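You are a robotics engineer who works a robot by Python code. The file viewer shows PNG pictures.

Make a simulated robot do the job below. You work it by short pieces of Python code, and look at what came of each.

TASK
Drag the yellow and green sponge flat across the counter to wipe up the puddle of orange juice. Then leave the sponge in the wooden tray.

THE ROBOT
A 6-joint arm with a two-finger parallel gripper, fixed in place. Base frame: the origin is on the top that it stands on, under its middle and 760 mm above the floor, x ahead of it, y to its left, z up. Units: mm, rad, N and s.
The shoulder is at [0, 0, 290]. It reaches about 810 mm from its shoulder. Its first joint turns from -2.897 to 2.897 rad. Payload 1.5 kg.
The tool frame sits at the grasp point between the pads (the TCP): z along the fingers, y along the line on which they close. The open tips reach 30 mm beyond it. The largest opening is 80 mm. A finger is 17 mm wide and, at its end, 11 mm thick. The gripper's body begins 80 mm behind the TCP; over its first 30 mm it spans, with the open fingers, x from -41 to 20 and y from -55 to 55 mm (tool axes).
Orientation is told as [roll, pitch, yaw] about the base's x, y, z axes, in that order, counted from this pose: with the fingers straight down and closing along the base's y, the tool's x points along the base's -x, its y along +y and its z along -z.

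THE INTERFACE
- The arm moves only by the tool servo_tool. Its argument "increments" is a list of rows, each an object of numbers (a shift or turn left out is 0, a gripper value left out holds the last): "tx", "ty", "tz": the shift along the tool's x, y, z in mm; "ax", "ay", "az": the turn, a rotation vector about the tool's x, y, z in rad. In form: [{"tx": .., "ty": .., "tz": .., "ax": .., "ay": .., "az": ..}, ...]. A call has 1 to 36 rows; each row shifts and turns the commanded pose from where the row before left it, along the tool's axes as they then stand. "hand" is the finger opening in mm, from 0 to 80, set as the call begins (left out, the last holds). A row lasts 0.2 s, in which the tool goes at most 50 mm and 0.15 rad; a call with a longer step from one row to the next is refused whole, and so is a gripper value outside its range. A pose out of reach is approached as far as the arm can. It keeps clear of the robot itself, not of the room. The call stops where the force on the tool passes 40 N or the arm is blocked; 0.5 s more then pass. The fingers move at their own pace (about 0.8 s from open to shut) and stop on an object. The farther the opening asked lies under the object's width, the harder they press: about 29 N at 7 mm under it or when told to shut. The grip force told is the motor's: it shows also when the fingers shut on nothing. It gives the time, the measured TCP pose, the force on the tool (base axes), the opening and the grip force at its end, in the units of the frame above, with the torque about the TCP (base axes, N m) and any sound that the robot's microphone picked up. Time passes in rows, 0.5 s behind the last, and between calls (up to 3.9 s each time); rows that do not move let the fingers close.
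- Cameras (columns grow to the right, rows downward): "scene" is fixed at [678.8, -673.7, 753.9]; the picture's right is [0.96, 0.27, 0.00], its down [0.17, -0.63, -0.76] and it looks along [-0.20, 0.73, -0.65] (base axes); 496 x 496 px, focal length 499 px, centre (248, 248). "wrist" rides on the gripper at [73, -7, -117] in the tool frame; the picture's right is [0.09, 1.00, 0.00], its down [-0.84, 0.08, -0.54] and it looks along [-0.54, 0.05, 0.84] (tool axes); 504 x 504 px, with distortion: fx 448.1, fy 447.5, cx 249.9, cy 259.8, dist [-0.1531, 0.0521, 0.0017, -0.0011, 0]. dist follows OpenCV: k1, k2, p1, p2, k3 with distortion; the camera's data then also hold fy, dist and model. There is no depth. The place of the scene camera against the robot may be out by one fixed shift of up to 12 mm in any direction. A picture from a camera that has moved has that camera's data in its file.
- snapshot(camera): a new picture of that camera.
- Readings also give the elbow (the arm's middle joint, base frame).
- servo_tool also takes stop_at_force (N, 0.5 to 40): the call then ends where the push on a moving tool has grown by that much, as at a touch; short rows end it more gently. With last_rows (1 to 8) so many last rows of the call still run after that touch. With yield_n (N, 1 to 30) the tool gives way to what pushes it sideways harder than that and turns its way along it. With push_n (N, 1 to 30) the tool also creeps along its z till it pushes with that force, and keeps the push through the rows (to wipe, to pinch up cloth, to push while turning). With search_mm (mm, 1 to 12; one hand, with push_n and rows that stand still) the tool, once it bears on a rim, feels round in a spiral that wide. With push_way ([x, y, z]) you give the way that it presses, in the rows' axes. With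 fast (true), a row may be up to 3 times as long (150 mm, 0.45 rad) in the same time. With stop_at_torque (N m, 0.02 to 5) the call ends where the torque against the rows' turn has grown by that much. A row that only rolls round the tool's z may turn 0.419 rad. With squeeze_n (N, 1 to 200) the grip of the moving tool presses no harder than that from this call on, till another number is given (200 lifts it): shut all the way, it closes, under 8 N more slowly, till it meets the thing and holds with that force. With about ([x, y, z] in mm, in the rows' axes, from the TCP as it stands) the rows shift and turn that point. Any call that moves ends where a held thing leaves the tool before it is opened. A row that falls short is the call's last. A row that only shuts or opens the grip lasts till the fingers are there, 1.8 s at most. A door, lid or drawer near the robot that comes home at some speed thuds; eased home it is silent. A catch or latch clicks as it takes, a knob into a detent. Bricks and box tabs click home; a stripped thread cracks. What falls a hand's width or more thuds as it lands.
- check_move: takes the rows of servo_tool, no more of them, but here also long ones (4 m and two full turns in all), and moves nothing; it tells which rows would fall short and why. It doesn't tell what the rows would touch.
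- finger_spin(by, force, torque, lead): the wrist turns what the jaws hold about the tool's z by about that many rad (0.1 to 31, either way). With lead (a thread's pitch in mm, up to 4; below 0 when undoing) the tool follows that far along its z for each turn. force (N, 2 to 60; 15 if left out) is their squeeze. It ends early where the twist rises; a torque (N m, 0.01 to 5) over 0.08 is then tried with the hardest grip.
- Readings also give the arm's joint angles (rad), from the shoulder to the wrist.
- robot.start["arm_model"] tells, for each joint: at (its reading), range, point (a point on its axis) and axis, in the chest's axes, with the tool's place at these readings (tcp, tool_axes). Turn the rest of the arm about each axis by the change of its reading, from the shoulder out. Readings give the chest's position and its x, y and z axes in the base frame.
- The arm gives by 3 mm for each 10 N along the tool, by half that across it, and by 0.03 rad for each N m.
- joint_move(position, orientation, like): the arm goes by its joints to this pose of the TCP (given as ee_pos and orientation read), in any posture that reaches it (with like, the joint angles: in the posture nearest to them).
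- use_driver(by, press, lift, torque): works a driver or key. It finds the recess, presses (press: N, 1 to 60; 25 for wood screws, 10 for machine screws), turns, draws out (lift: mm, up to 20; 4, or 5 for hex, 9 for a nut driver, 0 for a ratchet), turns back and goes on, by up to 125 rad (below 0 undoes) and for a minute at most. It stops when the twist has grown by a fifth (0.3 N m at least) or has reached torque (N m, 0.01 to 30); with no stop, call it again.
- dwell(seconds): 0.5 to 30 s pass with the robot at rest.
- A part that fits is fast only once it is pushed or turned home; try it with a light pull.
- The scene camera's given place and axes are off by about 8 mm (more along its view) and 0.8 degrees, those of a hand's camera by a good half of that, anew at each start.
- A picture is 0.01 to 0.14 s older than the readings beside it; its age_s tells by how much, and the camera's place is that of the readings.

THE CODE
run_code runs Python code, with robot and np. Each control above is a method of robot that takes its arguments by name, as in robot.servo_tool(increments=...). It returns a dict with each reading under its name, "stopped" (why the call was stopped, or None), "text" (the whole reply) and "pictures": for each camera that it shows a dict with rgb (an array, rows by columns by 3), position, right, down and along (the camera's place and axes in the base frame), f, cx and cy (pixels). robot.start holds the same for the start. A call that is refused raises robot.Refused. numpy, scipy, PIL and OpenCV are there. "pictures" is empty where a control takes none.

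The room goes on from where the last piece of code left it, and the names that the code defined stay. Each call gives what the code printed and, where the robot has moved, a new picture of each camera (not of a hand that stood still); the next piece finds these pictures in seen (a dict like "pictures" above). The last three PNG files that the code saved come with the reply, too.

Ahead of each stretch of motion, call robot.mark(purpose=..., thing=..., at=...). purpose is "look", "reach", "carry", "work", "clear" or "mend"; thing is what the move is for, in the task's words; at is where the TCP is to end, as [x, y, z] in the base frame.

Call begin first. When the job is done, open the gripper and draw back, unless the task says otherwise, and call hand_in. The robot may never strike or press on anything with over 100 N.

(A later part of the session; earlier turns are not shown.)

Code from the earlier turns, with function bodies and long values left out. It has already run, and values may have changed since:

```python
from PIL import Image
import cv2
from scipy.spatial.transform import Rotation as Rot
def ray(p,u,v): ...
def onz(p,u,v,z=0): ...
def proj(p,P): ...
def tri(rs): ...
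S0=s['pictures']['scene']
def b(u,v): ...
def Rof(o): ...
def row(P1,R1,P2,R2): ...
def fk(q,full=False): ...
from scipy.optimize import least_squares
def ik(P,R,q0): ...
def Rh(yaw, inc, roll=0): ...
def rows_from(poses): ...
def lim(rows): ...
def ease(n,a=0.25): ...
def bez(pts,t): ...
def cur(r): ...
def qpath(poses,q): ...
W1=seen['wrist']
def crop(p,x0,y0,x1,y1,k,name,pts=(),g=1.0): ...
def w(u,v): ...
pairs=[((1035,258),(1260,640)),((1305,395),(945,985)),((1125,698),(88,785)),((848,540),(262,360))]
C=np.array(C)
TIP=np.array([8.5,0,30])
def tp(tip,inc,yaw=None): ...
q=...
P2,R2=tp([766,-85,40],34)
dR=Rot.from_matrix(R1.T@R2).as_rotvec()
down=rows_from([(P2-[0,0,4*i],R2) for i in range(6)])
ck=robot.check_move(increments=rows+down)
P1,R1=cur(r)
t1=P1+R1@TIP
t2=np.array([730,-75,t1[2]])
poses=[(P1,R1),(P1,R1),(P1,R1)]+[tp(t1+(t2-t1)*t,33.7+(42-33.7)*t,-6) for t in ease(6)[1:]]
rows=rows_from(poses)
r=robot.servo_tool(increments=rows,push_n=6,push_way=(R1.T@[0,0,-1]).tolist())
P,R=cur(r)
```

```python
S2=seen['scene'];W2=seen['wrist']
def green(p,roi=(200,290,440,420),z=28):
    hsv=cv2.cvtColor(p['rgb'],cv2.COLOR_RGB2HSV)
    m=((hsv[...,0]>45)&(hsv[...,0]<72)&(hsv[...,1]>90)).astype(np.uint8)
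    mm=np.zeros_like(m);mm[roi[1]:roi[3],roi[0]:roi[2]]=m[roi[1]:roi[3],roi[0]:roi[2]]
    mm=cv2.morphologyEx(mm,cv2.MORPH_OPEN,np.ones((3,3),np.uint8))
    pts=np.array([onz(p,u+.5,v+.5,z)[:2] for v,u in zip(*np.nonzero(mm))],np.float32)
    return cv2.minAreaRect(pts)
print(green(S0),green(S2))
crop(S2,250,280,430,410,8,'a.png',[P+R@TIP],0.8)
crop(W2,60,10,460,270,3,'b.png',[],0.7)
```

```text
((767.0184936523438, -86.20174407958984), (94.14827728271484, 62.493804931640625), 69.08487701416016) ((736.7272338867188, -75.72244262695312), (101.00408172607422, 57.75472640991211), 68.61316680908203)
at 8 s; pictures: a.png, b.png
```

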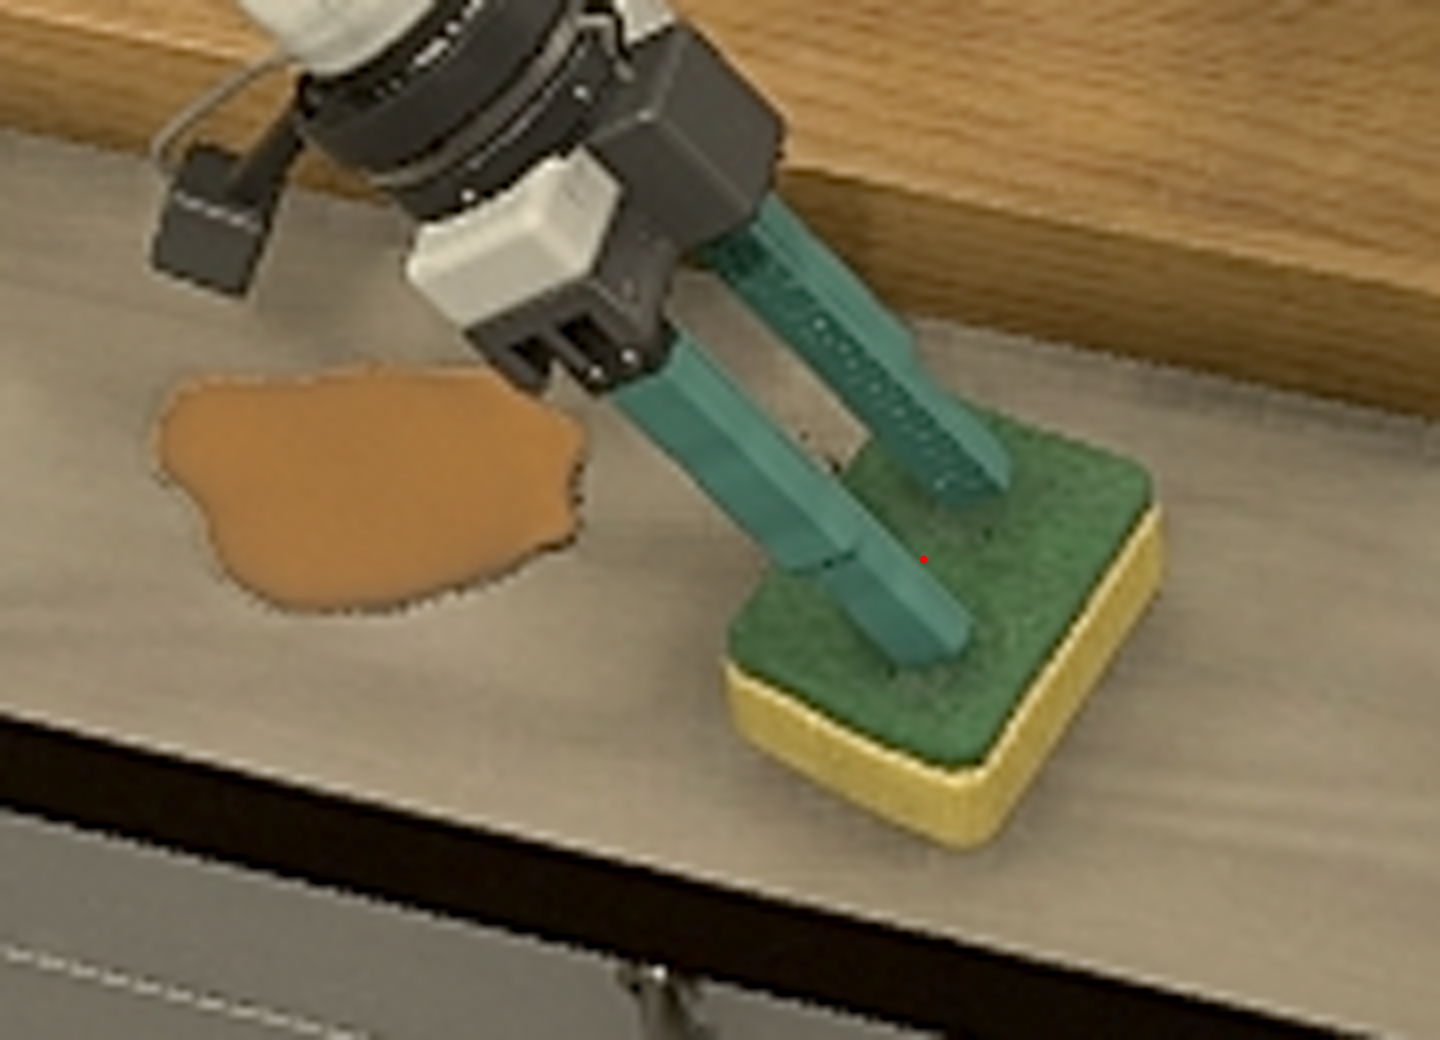

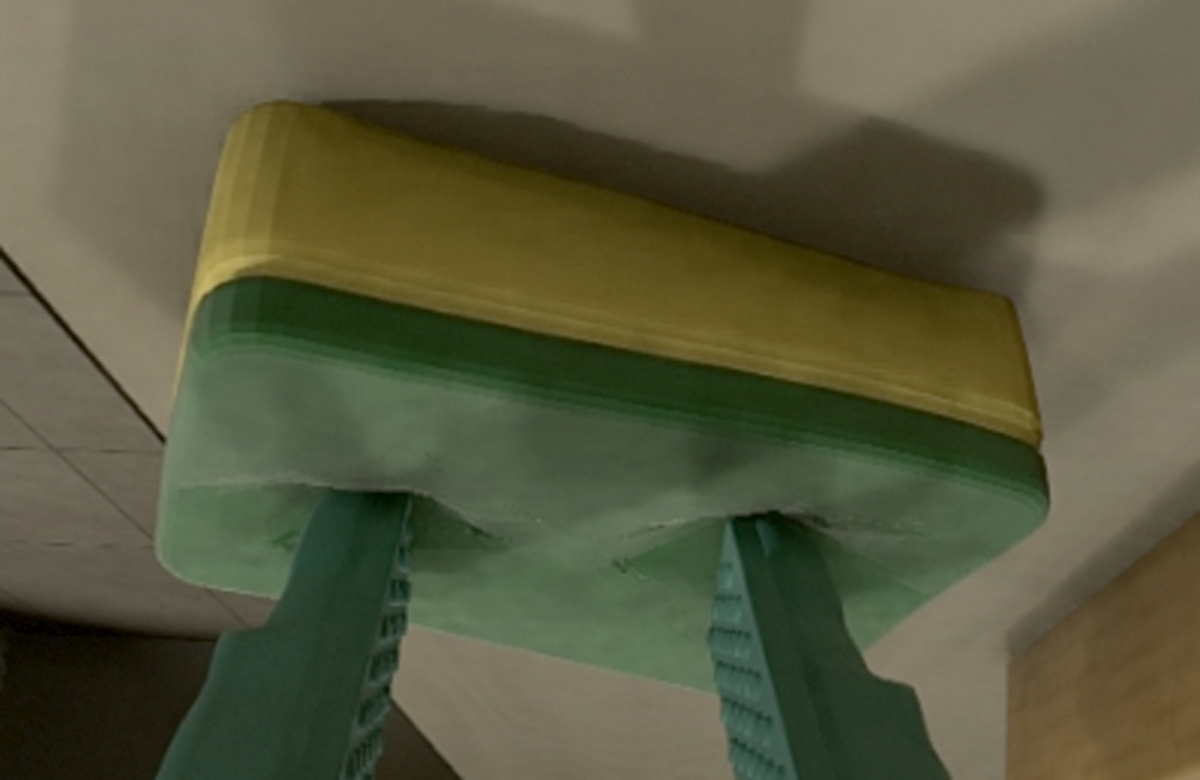

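```python
def a2(u,v): return 250+u/8,280+v/8
def w2(u,v): return 60+u/3,10+v/3
# near-south top, far-south top, near-south bottom
for n,a,c in [('NS top',(722,635),(195,335)),('FS top',(975,770),(150,578)),('NS bottom',(728,735),(245,92))]:
    print(n,*tri([ray(S2,*a2(*a)),ray(W2,*w2(*c))]))
def box(x,L=96,Wd=65,H=30):
    R=Rot.from_euler('ZYX',x[3:6]).as_matrix()
    return lambda a,bb,c: x[:3]+R@np.array([a*L/2,bb*Wd/2,c*H/2])
obs=[(S2,a2(722,635),(-1,1,1)),(S2,a2(975,770),(-1,-1,1)),(S2,a2(1162,465),(1,-1,1)),(S2,a2(728,735),(-1,1,-1)),(S2,a2(975,862),(-1,-1,-1)),(S2,a2(1172,565),(1,-1,-1)),
(W2,w2(195,335),(-1,1,1)),(W2,w2(150,578),(-1,-1,1)),(W2,w2(1062,515),(1,1,1)),(W2,w2(245,92),(-1,1,-1)),(W2,w2(1020,297),(1,1,-1))]
def fit(obs,x0):
    o=least_squares(lambda x:np.concatenate([proj(p,box(x)(*k))-uv for p,uv,k in obs]),x0)
    print(o.x[:3],np.degrees(o.x[3:]),o.fun);f=box(o.x);print([f(a,bb,-1) for a in(-1,1) for bb in (1,-1)]);return o.x
x=fit(obs,[735,-76,15,1.2,0,0])
obs0=[(S0,b(848,540),(-1,1,1)),(S0,b(1125,690),(-1,-1,1)),(S0,b(1305,395),(1,-1,1)),(S0,b(1035,258),(1,1,1)),(S0,b(838,615),(-1,1,-1)),(S0,b(1105,765),(-1,-1,-1)),
(W1,w(262,360),(-1,1,1)),(W1,w(88,785),(-1,-1,1)),(W1,w(945,985),(1,-1,1)),(W1,w(1260,640),(1,1,1)),(W1,w(295,112),(-1,1,-1)),(W1,w(1210,375),(1,1,-1))]
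x0=fit(obs0,[765,-86,15,1.2,0,0])
```

```text
NS top [ 690.6 -108.3   25. ] [np.float64(1.5828034972661045), np.float64(1.582803497266151)]
FS top [ 747.8 -133.    31.9] [np.float64(0.36254641752903194), np.float64(0.36254641752903094)]
NS bottom [ 696.6 -110.2   -6.3] [np.float64(0.6395351889329198), np.float64(0.639535188932973)]
[740.1 -77.5  13.2] [68.  -0.1 -7.5] [-0.9  1.4  1.3  0.5  2.1  3.1 -1.7  0.   0.5  0.2 -0.3  1.8  1.4 -0.2
  1.7  3.1 -2.8  0.6 -2.3 -2.6  3.3  0.5]
[array([ 694.1, -110.7,   -6. ]), array([ 753.8, -134.8,    2.5]), array([730. , -21.6,  -5.8]), array([789.8, -45.8,   2.7])]
[767.4 -84.9   9.8] [69.3  0.6 -1. ] [-0.4  0.7 -0.2  0.5 -0.7  0.7 -0.3  1.7 -1.3  1.7 -0.7  1.4  1.   0.4
  0.1  1.4 -0.9 -0.3  0.1 -1.2 -1.4 -0.1  3.1  1.9]
[array([ 720.2, -118.6,   -5.2]), array([ 781. , -141.6,   -4.1]), array([754.1, -28.8,  -6.2]), array([814.9, -51.7,  -5.1])]
at 8 s; pictures: none, as the robot has not moved
```

```python
P1,R1=cur(r);t1=P1+R1@TIP
ctrl=[t1,t1+[4,0,14],[758,-79,45],[758.5,-79.5,35]]
poses=[(P1,R1)]+[tp(bez(ctrl,t),41.5+(37-41.5)*t,-6-3*t) for t in ease(5)[1:]]
rows=rows_from(poses);P2,R2=poses[-1]
down=rows_from([(P2-[0,0,4*i],R2) for i in range(4)])
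ck=robot.check_move(increments=rows+down);print(ck['text'],lim(rows))
if ck['text'].startswith('every'):
    robot.mark(purpose='mend',thing='yellow and green sponge',at=(P2-[0,0,5]).round(0).tolist())
    r=robot.servo_tool(increments=rows);print(r['text'])
    P,R=cur(r);print('tip',P+R@TIP)
    S3=r['pictures']['scene'];print(green(S3))
    crop(S3,250,280,430,410,8,'a.png',[P+R@TIP],0.8)
```

```text
every row is in reach (np.float64(9.833014963780263), np.float64(0.024840156497678463))
time: 10.0
ee_pos: [737.2, -73.4, 57.8]
orientation: [-0.003, -0.916, -0.151]
wrist_force: [-0.6, 0.0, 0.0]
moment: [0.01, -0.04, 0.04]
width: 36.2
grip_force: 0.1
joint angles: [0.084, 1.443, 0.0, 0.613, -0.375, 0.208, 0.307]
elbow: [300.3, -24.3, 298.0]
joints allow a turn about the tool's z of: [2.618, -3.316]
chest position: [0.7, 0.3, 289.4]
chest axes: [[1.0, 0.0, 0.0], [0.0, 1.0, 0.0], [0.0, 0.0, 1.0]]
tip [755.6 -76.3  32.8]
Traceback (most recent call last):
  File "code12", line 12, in <module>
    S3=r['pictures']['scene'];print(green(S3))
       ~~~~~~~~~~~~~^^^^^^^^^
KeyError: 'scene'
at 10 s; pictures: scene, wrist
```

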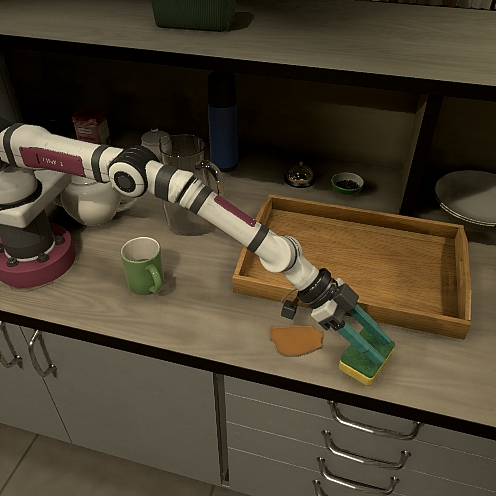

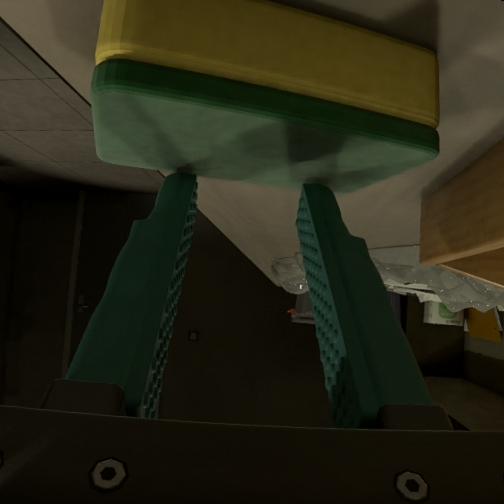

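```python
S3=seen['scene'];W3=seen['wrist'];print(green(S3))
crop(S3,250,280,430,410,8,'a.png',[P+R@TIP,P+R@(TIP+[0,23,0]),P+R@(TIP-[0,23,0])],0.8)
print(robot.snapshot(camera='wrist')['text'])
```

```text
((736.2840576171875, -78.77659606933594), (91.04666900634766, 62.40396499633789), 67.5056381225586)
taken
at 10 s; pictures: a.png
```

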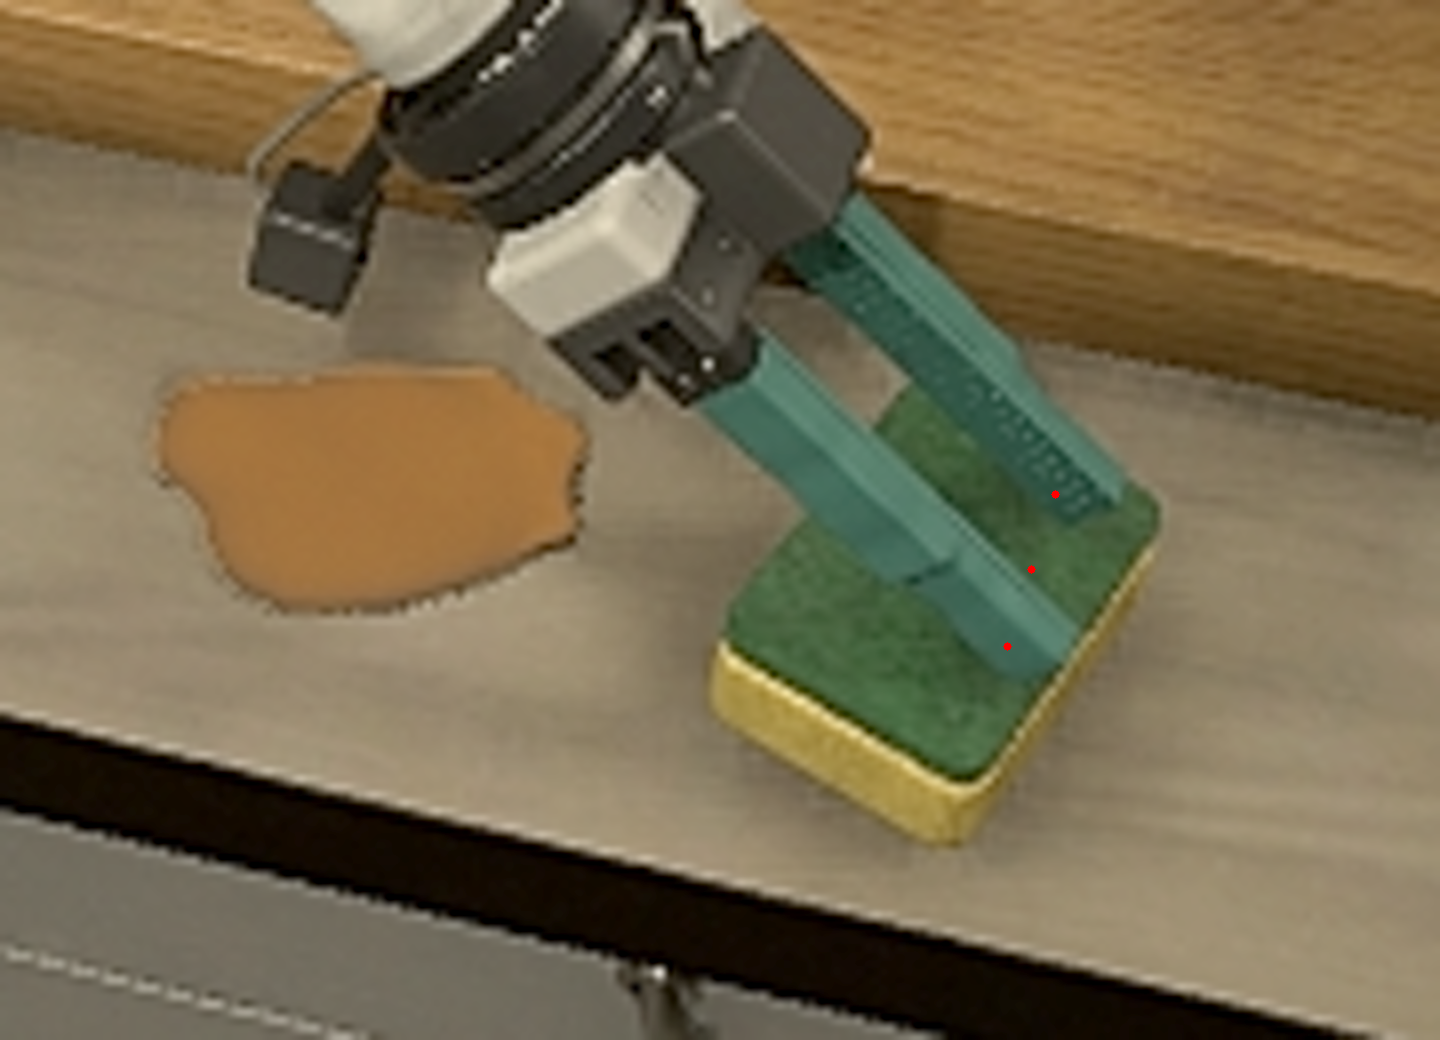

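```python
P1,R1=cur(r);t1=P1+R1@TIP
z=t1[2]
ctrl=[t1,[730,-62,z],[720,-63,z],[655,-63,z]]
cur_pts=np.array([bez(ctrl,t) for t in np.linspace(0,1,200)]);sl=np.r_[0,np.cumsum(np.linalg.norm(np.diff(cur_pts,axis=0),axis=1))];sl/=sl[-1]
poses=[(P1,R1)]*5+[tp([np.interp(t,sl,cur_pts[:,k]) for k in range(3)],37.5+(57-37.5)*t,-8.7) for t in ease(13,0.15)[1:]]
rows=rows_from(poses)
ck=robot.check_move(increments=rows);print(ck['text'],lim(rows))
if ck['text'].startswith('every'):
    robot.mark(purpose='work',thing='puddle of orange juice',at=poses[-1][0].round(0).tolist())
    r=robot.servo_tool(increments=rows,push_n=6,push_way=(R1.T@[0,0,-1]).tolist());print(r['text'])
    P,R=cur(r);print('tip',P+R@TIP)
    S4=robot.snapshot(camera='scene')['pictures']['scene'];print(green(S4))
    crop(S4,230,270,410,400,8,'a.png',[P+R@TIP],0.8)
```

```text
every row is in reach (np.float64(8.553518995888622), np.float64(0.030796354898879313))
time: 13.8
ee_pos: [648.3, -63.1, 57.6]
orientation: [0.004, -0.586, -0.156]
wrist_force: [2.1, -0.6, 2.6]
moment: [0.01, -0.09, 0.0]
width: 36.2
grip_force: 0.2
joint angles: [0.086, 1.138, 0.0, 1.073, -0.201, 0.401, 0.052]
elbow: [283.3, -22.9, 388.9]
joints allow a turn about the tool's z of: [2.967, -2.967]
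chest position: [0.7, 0.3, 289.4]
chest axes: [[1.0, 0.0, 0.0001], [0.0, 1.0, 0.0], [-0.0001, 0.0, 1.0]]
tip [657.7 -64.5  27.9]
((642.50146484375, -42.548728942871094), (143.489013671875, 75.0052261352539), 81.24388885498047)
at 14 s; pictures: scene, wrist, a.png
```

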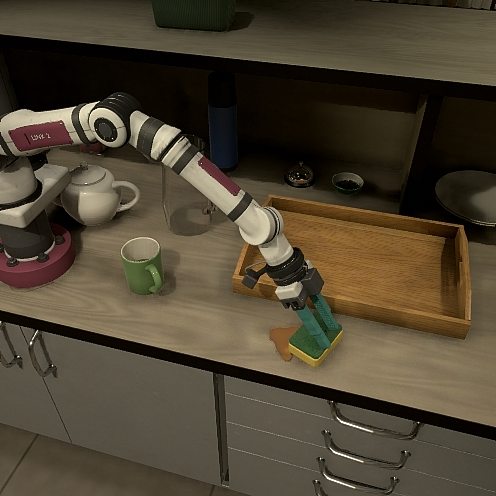

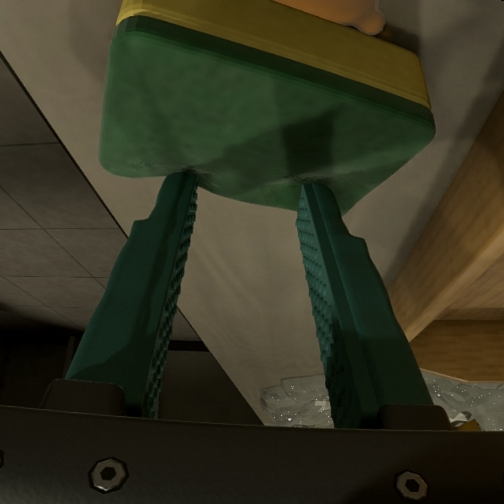

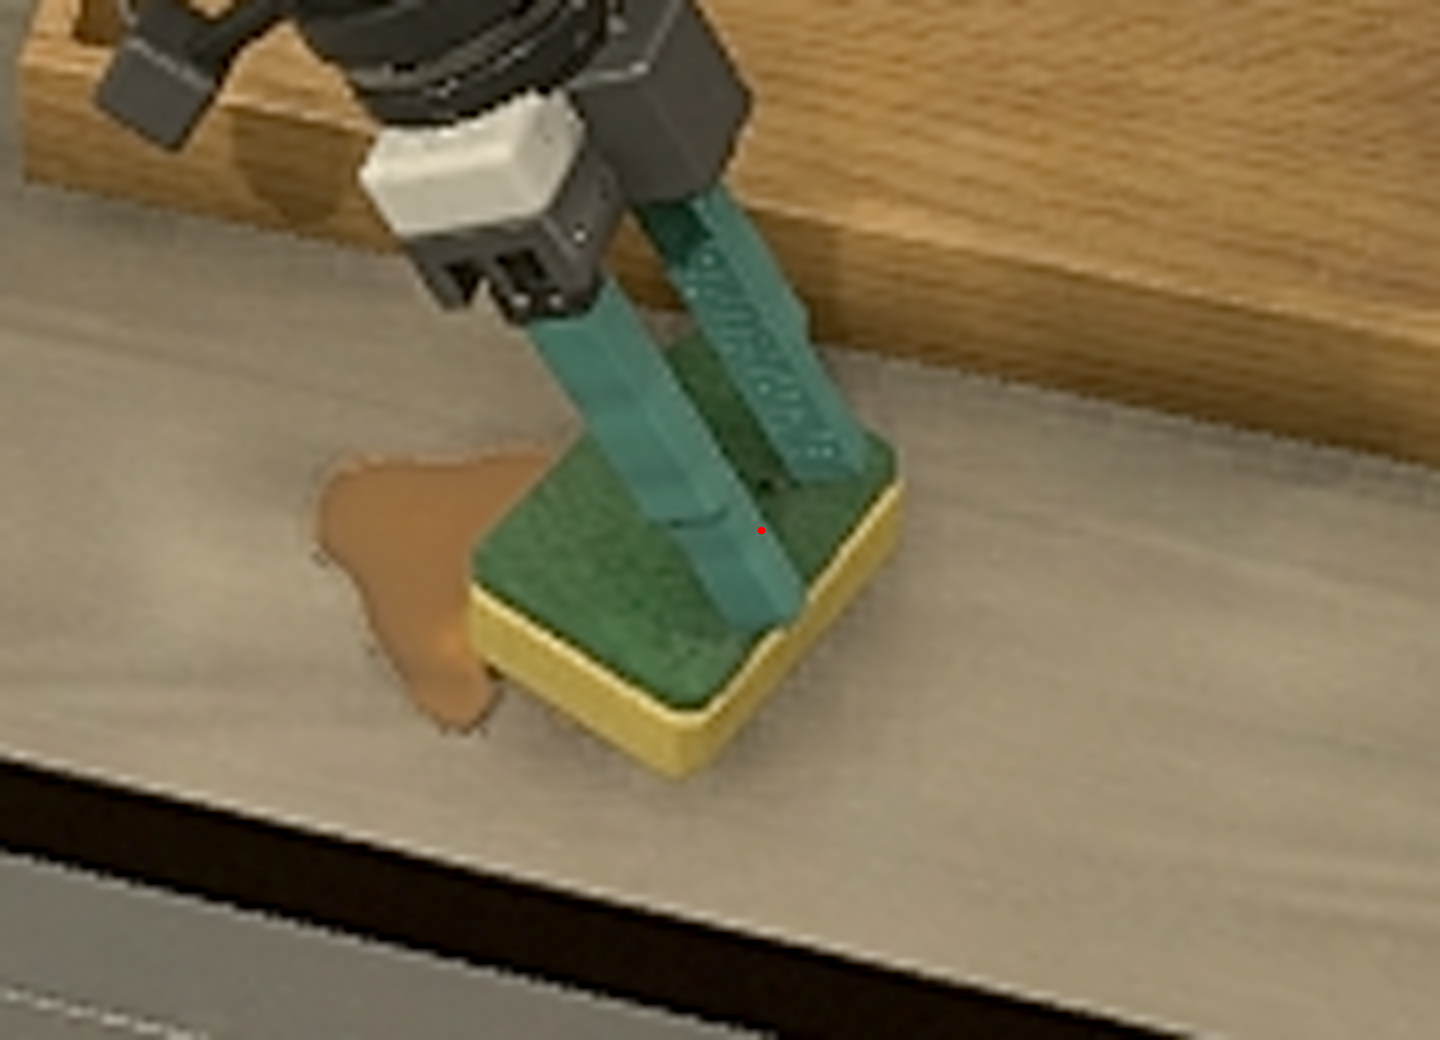

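```python
S4=seen['scene'];W4=seen['wrist']
def a4(u,v): return 230+u/8,270+v/8
obs=[(S4,a4(463,570),(-1,1,1)),(S4,a4(695,712),(-1,-1,1)),(S4,a4(908,452),(1,-1,1)),(S4,a4(463,650),(-1,1,-1)),(S4,a4(683,788),(-1,-1,-1)),(S4,a4(910,520),(1,-1,-1)),
(W4,(112,27),(-1,1,1)),(W4,(98,173),(-1,-1,1)),(W4,(442,128),(1,1,1))]
x4=fit(obs,[640,-66,12,1.2,0,0])
def top(p,x0=440,x1=800,y0=-180,y1=60,k=4,z=0):
    X,Y=np.meshgrid(np.arange(x0,x1,1/k),np.arange(y1,y0,-1/k))
    Q=np.stack([X,Y,np.full_like(X,z)],-1)-p['position']
    a,bb,c=Q@p['right'],Q@p['down'],Q@p['along'];a=a/c;bb=bb/c
    if 'dist' in p:
        r2=a*a+bb*bb;k1,k2,p1,p2,_=p['dist'];g=1+k1*r2+k2*r2*r2
        a,bb=a*g+2*p1*a*bb+p2*(r2+2*a*a),bb*g+p1*(r2+2*bb*bb)+2*p2*a*bb
    im=cv2.remap(p['rgb'],(p['cx']+p['f']*a-.5).astype(np.float32),(p['cy']+p.get('fy',p['f'])*bb-.5).astype(np.float32),cv2.INTER_CUBIC)
    im=(255*(im/255.)**0.8).astype(np.uint8)
    for x in range(x0,x1,20):
        for y in range(y0,y1,20): cv2.circle(im,((x-x0)*k,(y1-y)*k),1,(0,0,255),-1)
        cv2.putText(im,str(x),((x-x0)*k-14,14),0,0.45,(255,255,255))
    for y in range(y0,y1,20): cv2.putText(im,str(y),(2,(y1-y)*k+4),0,0.45,(255,255,255))
    return im
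def outline(im,pts,col,x0=440,y1=60,k=4):
    cv2.polylines(im,[np.array([[(q[0]-x0)*k,(y1-q[1])*k] for q in pts],np.int32)],True,col,1)
im=top(S4,z=-3);f=box(x4);outline(im,[f(-1,1,-1),f(-1,-1,-1),f(1,-1,-1),f(1,1,-1)],(255,0,0))
PUD=[onz(S0,*b(*uv),-3) for uv in [(160,285),(200,215),(380,205),(500,210),(588,275),(575,378),(400,450),(290,450),(215,395)]]
outline(im,PUD,(255,255,255));Image.fromarray(im).save('a.png')
crop(W4,80,0,460,240,3,'b.png',[],0.7)
print(onz(W4,386,22,0),onz(W4,378,0,0),onz(W4,422,55,0))
```

```text
[640.3 -61.3  10.8] [66.7 -0.2 -1.4] [-1.2  0.  -0.3 -0.   0.8 -0.2 -1.7  0.3  0.1  0.7 -1.   1.7 -0.2 -0.5
  1.1  0.7 -0.2  0.5]
[array([591.8, -92.5,  -5.2]), array([ 651.5, -118.3,   -3.6]), array([629.9,  -4.4,  -4.8]), array([689.5, -30.1,  -3.2])]
[611.3 -21.6   0. ] [603.9 -25.2   0. ] [623.4  -8.1   0. ]
at 14 s; pictures: a.png, b.png
```

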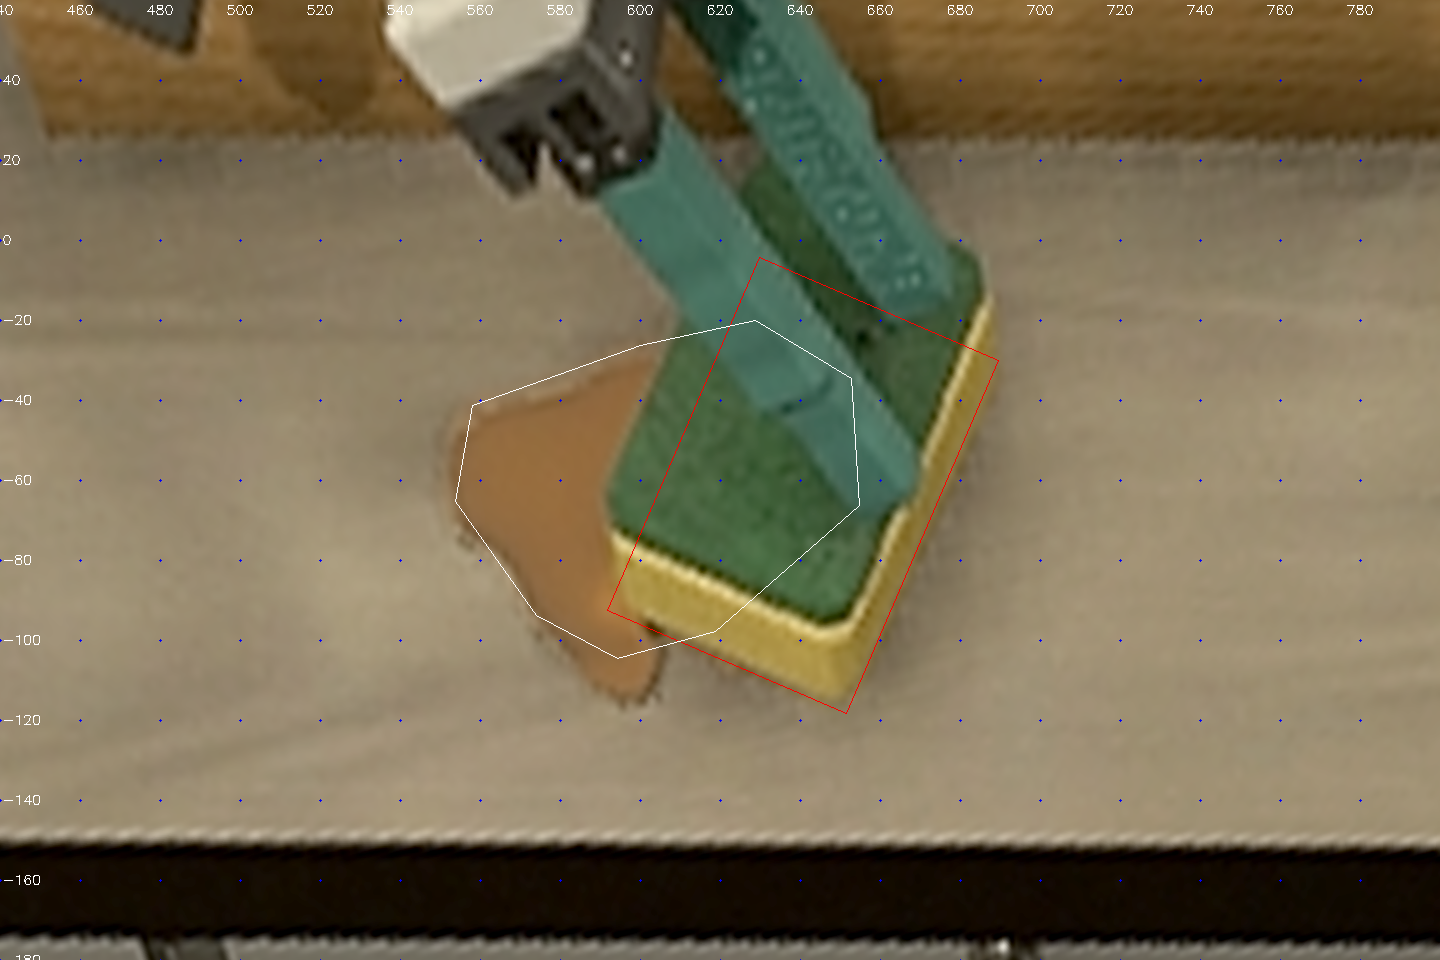

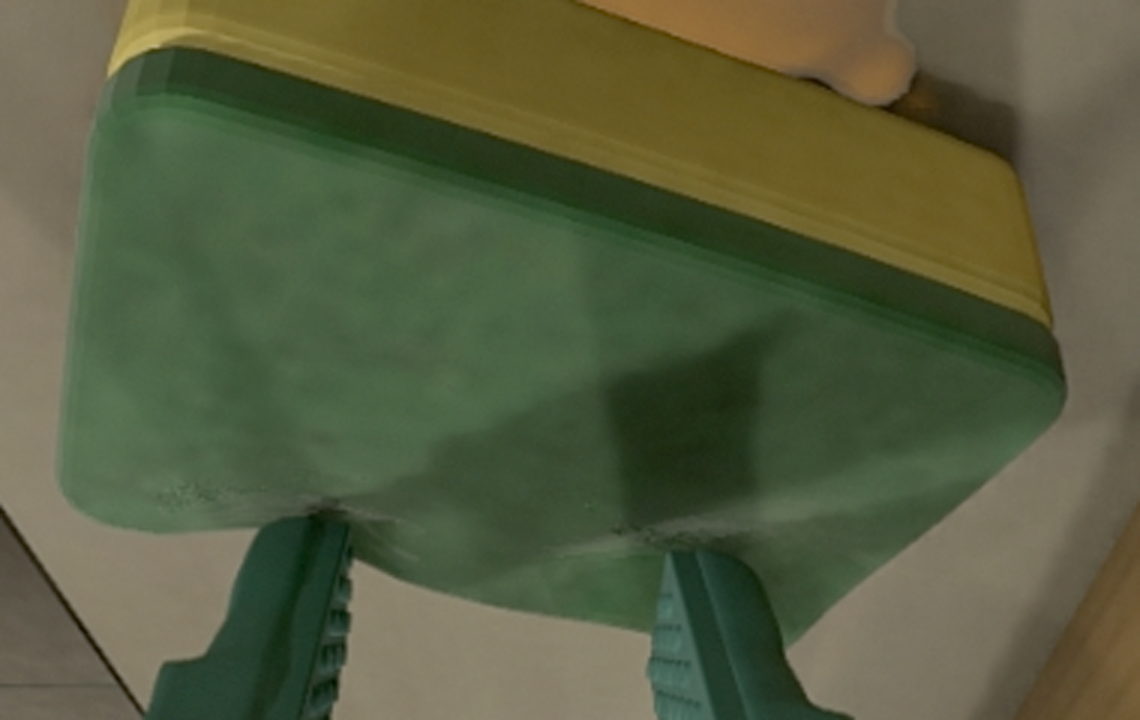

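```python
def drag(ctrl_xy,inc,yaw,n,F=7,pre=1,a=0.1):
    global r,P,R
    P1,R1=cur(r);t1=P1+R1@TIP
    i0=90+np.degrees(r['orientation'][1]);y0=np.degrees(r['orientation'][2])
    ctrl=[t1]+[[*c,t1[2]] for c in ctrl_xy]
    cp=np.array([bez(ctrl,t) for t in np.linspace(0,1,200)]);sl=np.r_[0,np.cumsum(np.linalg.norm(np.diff(cp,axis=0),axis=1))];sl/=sl[-1]
    poses=[(P1,R1)]*(1+pre)+[tp([np.interp(t,sl,cp[:,k]) for k in range(3)],i0+(inc-i0)*t,y0+(yaw-y0)*t) for t in ease(n,a)[1:]]
    rows=rows_from(poses)
    ck=robot.check_move(increments=rows);print(ck['text'],lim(rows))
    if ck['text'].startswith('every'):
        robot.mark(purpose='work',thing='puddle of orange juice',at=poses[-1][0].round(0).tolist())
        r=robot.servo_tool(increments=rows,push_n=F,push_way=(R1.T@[0,0,-1]).tolist());print(r['text'])
        P,R=cur(r);print('tip',P+R@TIP)
drag([[625,-78],[585,-78]],60,-3,16)
S5=robot.snapshot(camera='scene')['pictures']['scene']
im=top(S5,z=-3);outline(im,PUD,(255,255,255));Image.fromarray(im).save('a.png')
```

```text
every row is in reach (np.float64(5.052628119243609), np.float64(0.008343166323242748))
time: 17.5
ee_pos: [578.4, -77.9, 54.9]
orientation: [-0.003, -0.524, -0.057]
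wrist_force: [2.8, 1.0, 5.9]
moment: [0.05, -0.16, 0.03]
width: 36.2
grip_force: 0.1
joint angles: [0.15, 0.956, 0.0, 1.454, 0.145, 0.246, -0.346]
elbow: [259.9, -40.1, 436.8]
joints allow a turn about the tool's z of: [3.316, -2.618]
chest position: [0.7, 0.3, 289.4]
chest axes: [[1.0, 0.0, 0.0001], [0.0, 1.0, 0.0], [-0.0001, 0.0, 1.0]]
tip [586.  -78.4  24.7]
at 18 s; pictures: scene, wrist, a.png
```

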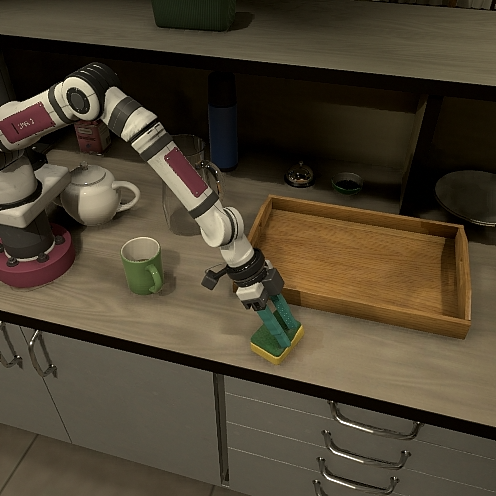

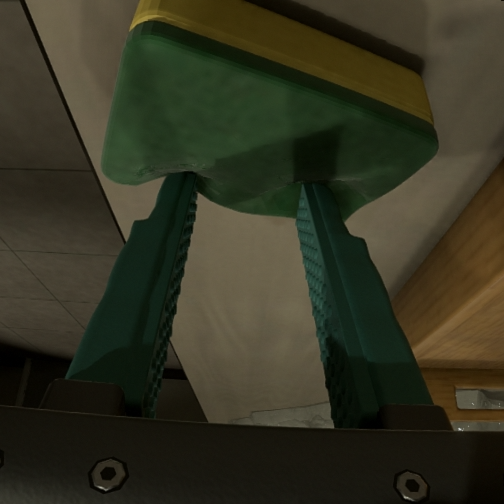

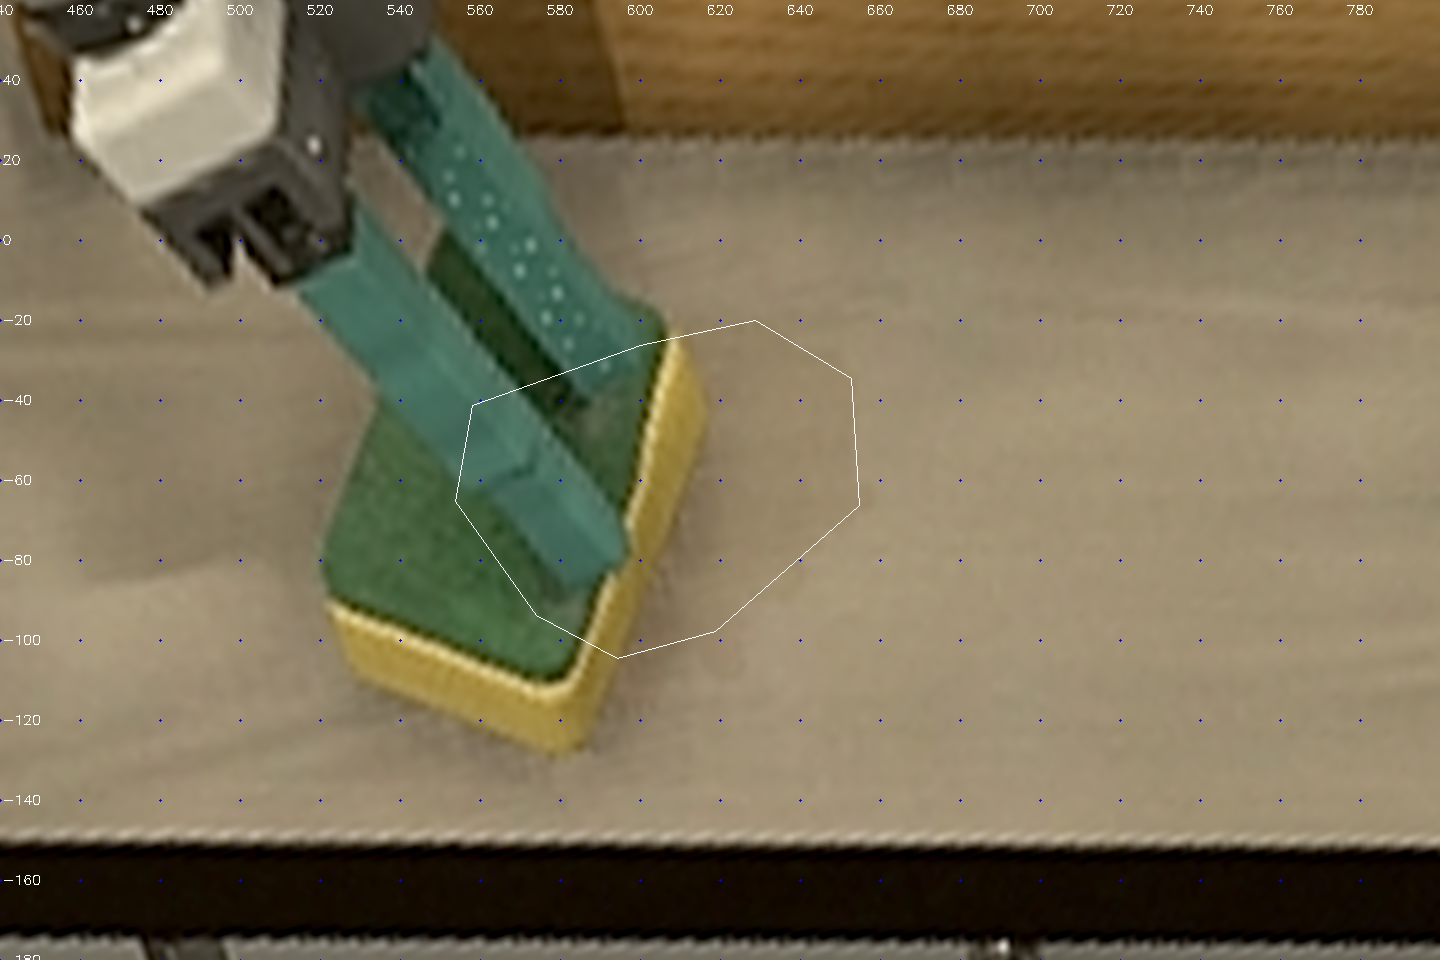

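```python
drag([[550,-75],[505,-75]],72,-8,14,F=6,pre=0)
S6=robot.snapshot(camera='scene')['pictures']['scene']
im=top(S6,z=-3);Image.fromarray(im).save('a.png')
Image.fromarray(top(S0,z=-3)).save('b.png')
```

```text
every row is in reach (np.float64(5.8835542244576775), np.float64(0.017737671189667997))
time: 20.8
ee_pos: [502.8, -72.9, 58.6]
orientation: [0.0, -0.31, -0.133]
wrist_force: [2.8, 0.0, 4.2]
moment: [-0.02, -0.06, -0.04]
width: 36.2
grip_force: 0.1
joint angles: [0.148, 0.827, 0.0, 1.634, -0.098, 0.433, -0.136]
elbow: [238.3, -34.2, 473.8]
joints allow a turn about the tool's z of: [3.142, -2.793]
chest position: [0.7, 0.3, 289.4]
chest axes: [[1.0, 0.0, 0.0001], [0.0, 1.0, 0.0], [-0.0001, 0.0, 1.0]]
tip [503.8 -73.   27.4]
at 21 s; pictures: scene, wrist, a.png, b.png
```

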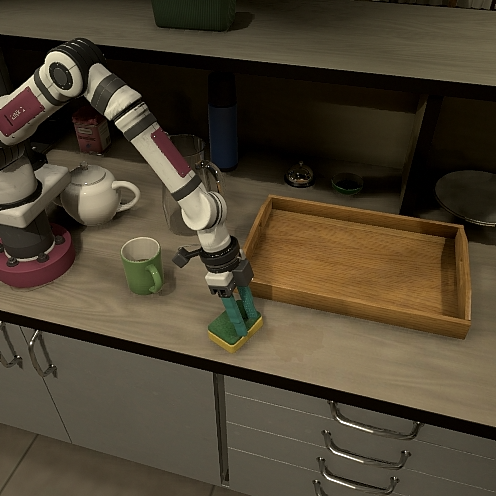

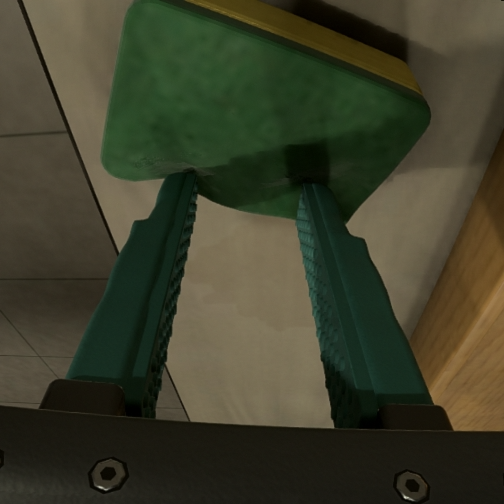

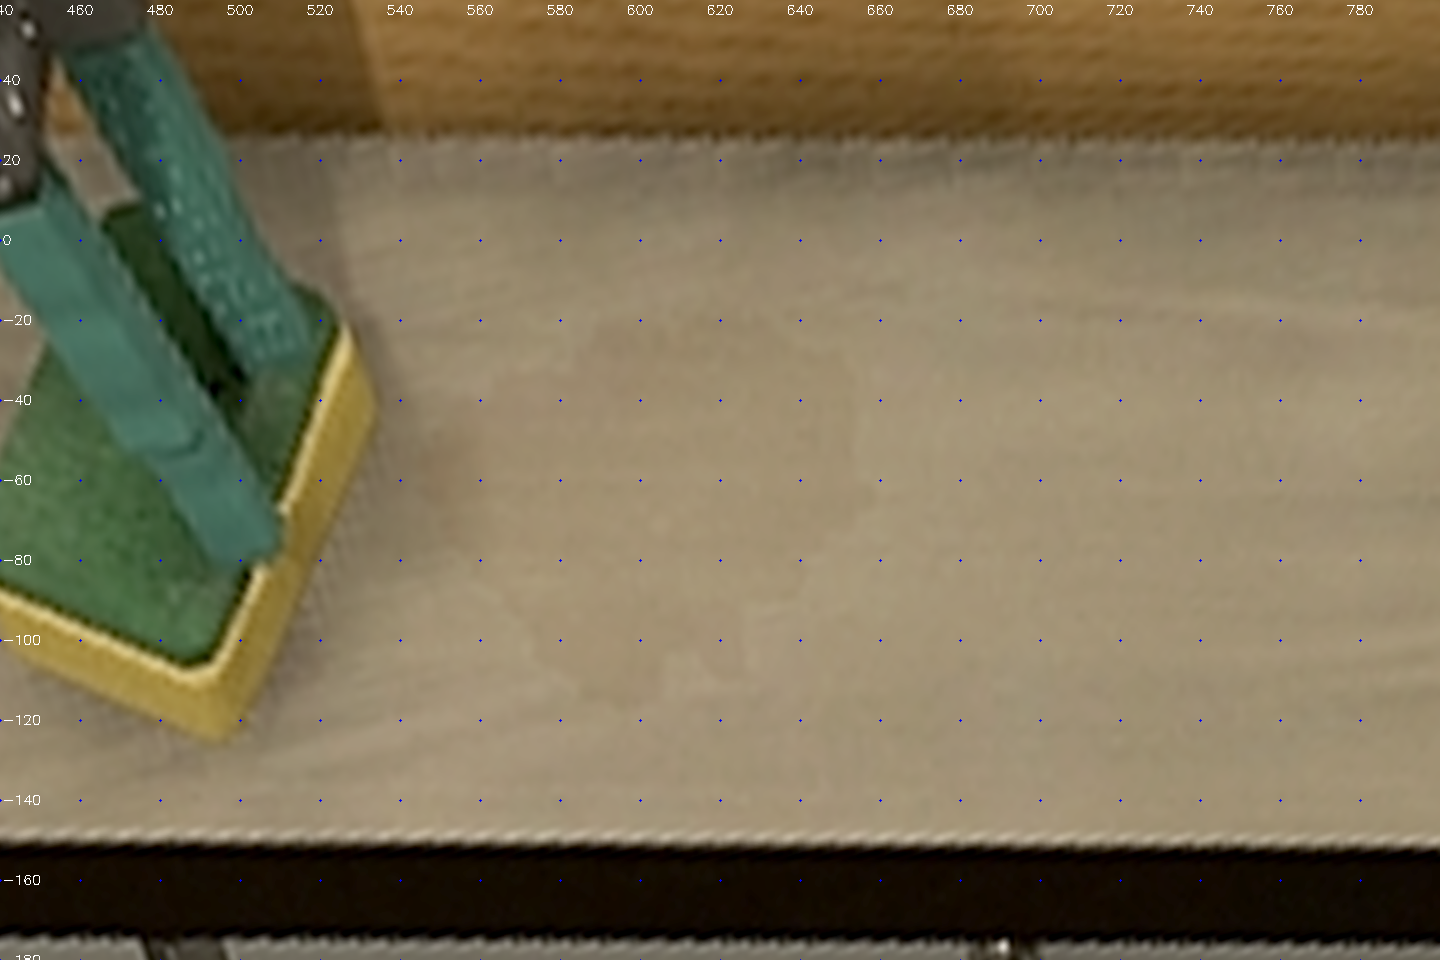

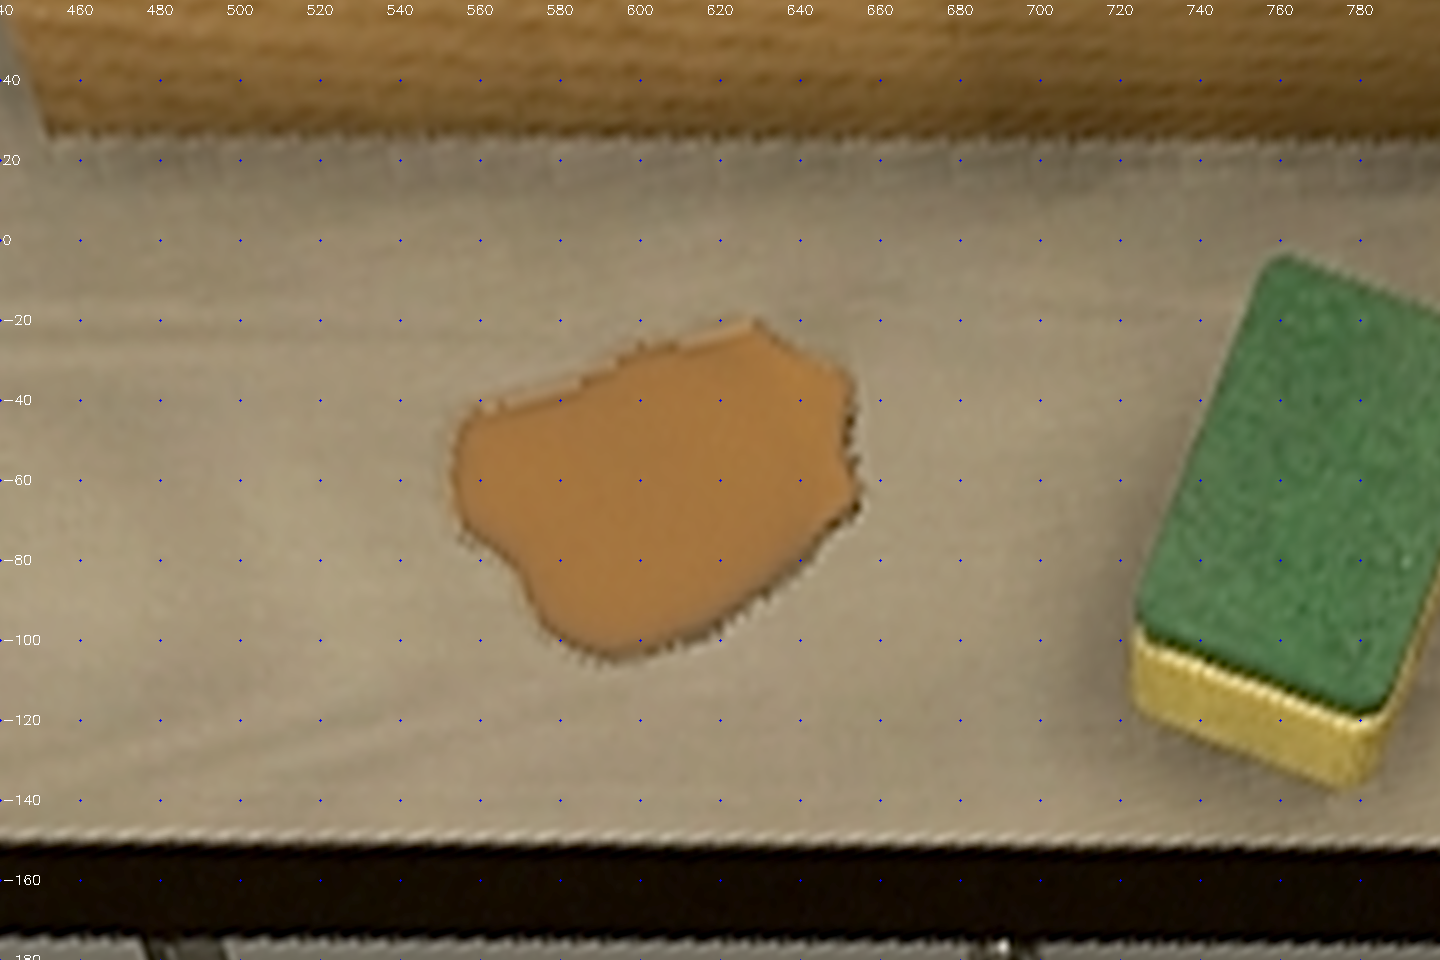

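```python
def avg(cam,n=8):
    ps=[robot.snapshot(camera=cam)['pictures'][cam] for _ in range(n)]
    p=dict(ps[-1]);p['f32']=np.mean([q['rgb'].astype(np.float32) for q in ps],0);p['rgb']=p['f32'].round().astype(np.uint8);return p
S6=avg('scene');W6=avg('wrist')
def stretch(a,lo,hi): return (np.clip((a-lo)/(hi-lo),0,1)*255).astype(np.uint8)
def filmmap(p,name):
    a=cv2.GaussianBlur(p['f32'],(0,0),0.7)[300:390,220:370]
    g=a[...,2]/(a[...,0]+1e-3);m=np.median(g[40:70,115:140])
    A=cv2.resize(stretch(g/m,0.88,1.05),None,fx=8,fy=8,interpolation=cv2.INTER_CUBIC)
    mb=np.median(a[40:70,115:140,2]);B=cv2.resize(stretch(a[...,2]/mb,0.8,1.1),None,fx=8,fy=8,interpolation=cv2.INTER_CUBIC)
    Image.fromarray(np.vstack([A,B])).save(name)
filmmap(S6,'a.png')
a=W6['f32'][200:430,130:400];Image.fromarray(cv2.resize(stretch(a,60,150),None,fx=5,fy=5,interpolation=cv2.INTER_CUBIC)).save('b.png')
def col(p,x,y):
    u,v=proj(p,[x,y,-3]).astype(int);return p.get('f32',p['rgb'])[v-1:v+2,u-2:u+3].reshape(-1,3).mean(0)
for xy in [(640,-55),(600,-60),(575,-60),(595,-105),(670,-55),(650,-105),(560,-115)]: print(xy,col(S0,*xy),col(S6,*xy))
```

```text
(640, -55) [147.5  97.   44.3] [144.4 125.6  94.5]
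(600, -60) [146.3  96.2  45.1] [145.6 126.5  94.9]
(575, -60) [149.3  97.7  44.7] [142.5 122.9  91.9]
(595, -105) [121.9  99.5  69.6] [145.1 125.3  94.2]
(670, -55) [147.5 130.9 100. ] [147.9 130.8  99.6]
(650, -105) [147.9 130.5 100. ] [147.7 130.5  99.1]
(560, -115) [150.1 131.4 103.3] [150.3 131.6 103.4]
at 21 s; pictures: a.png, b.png
```

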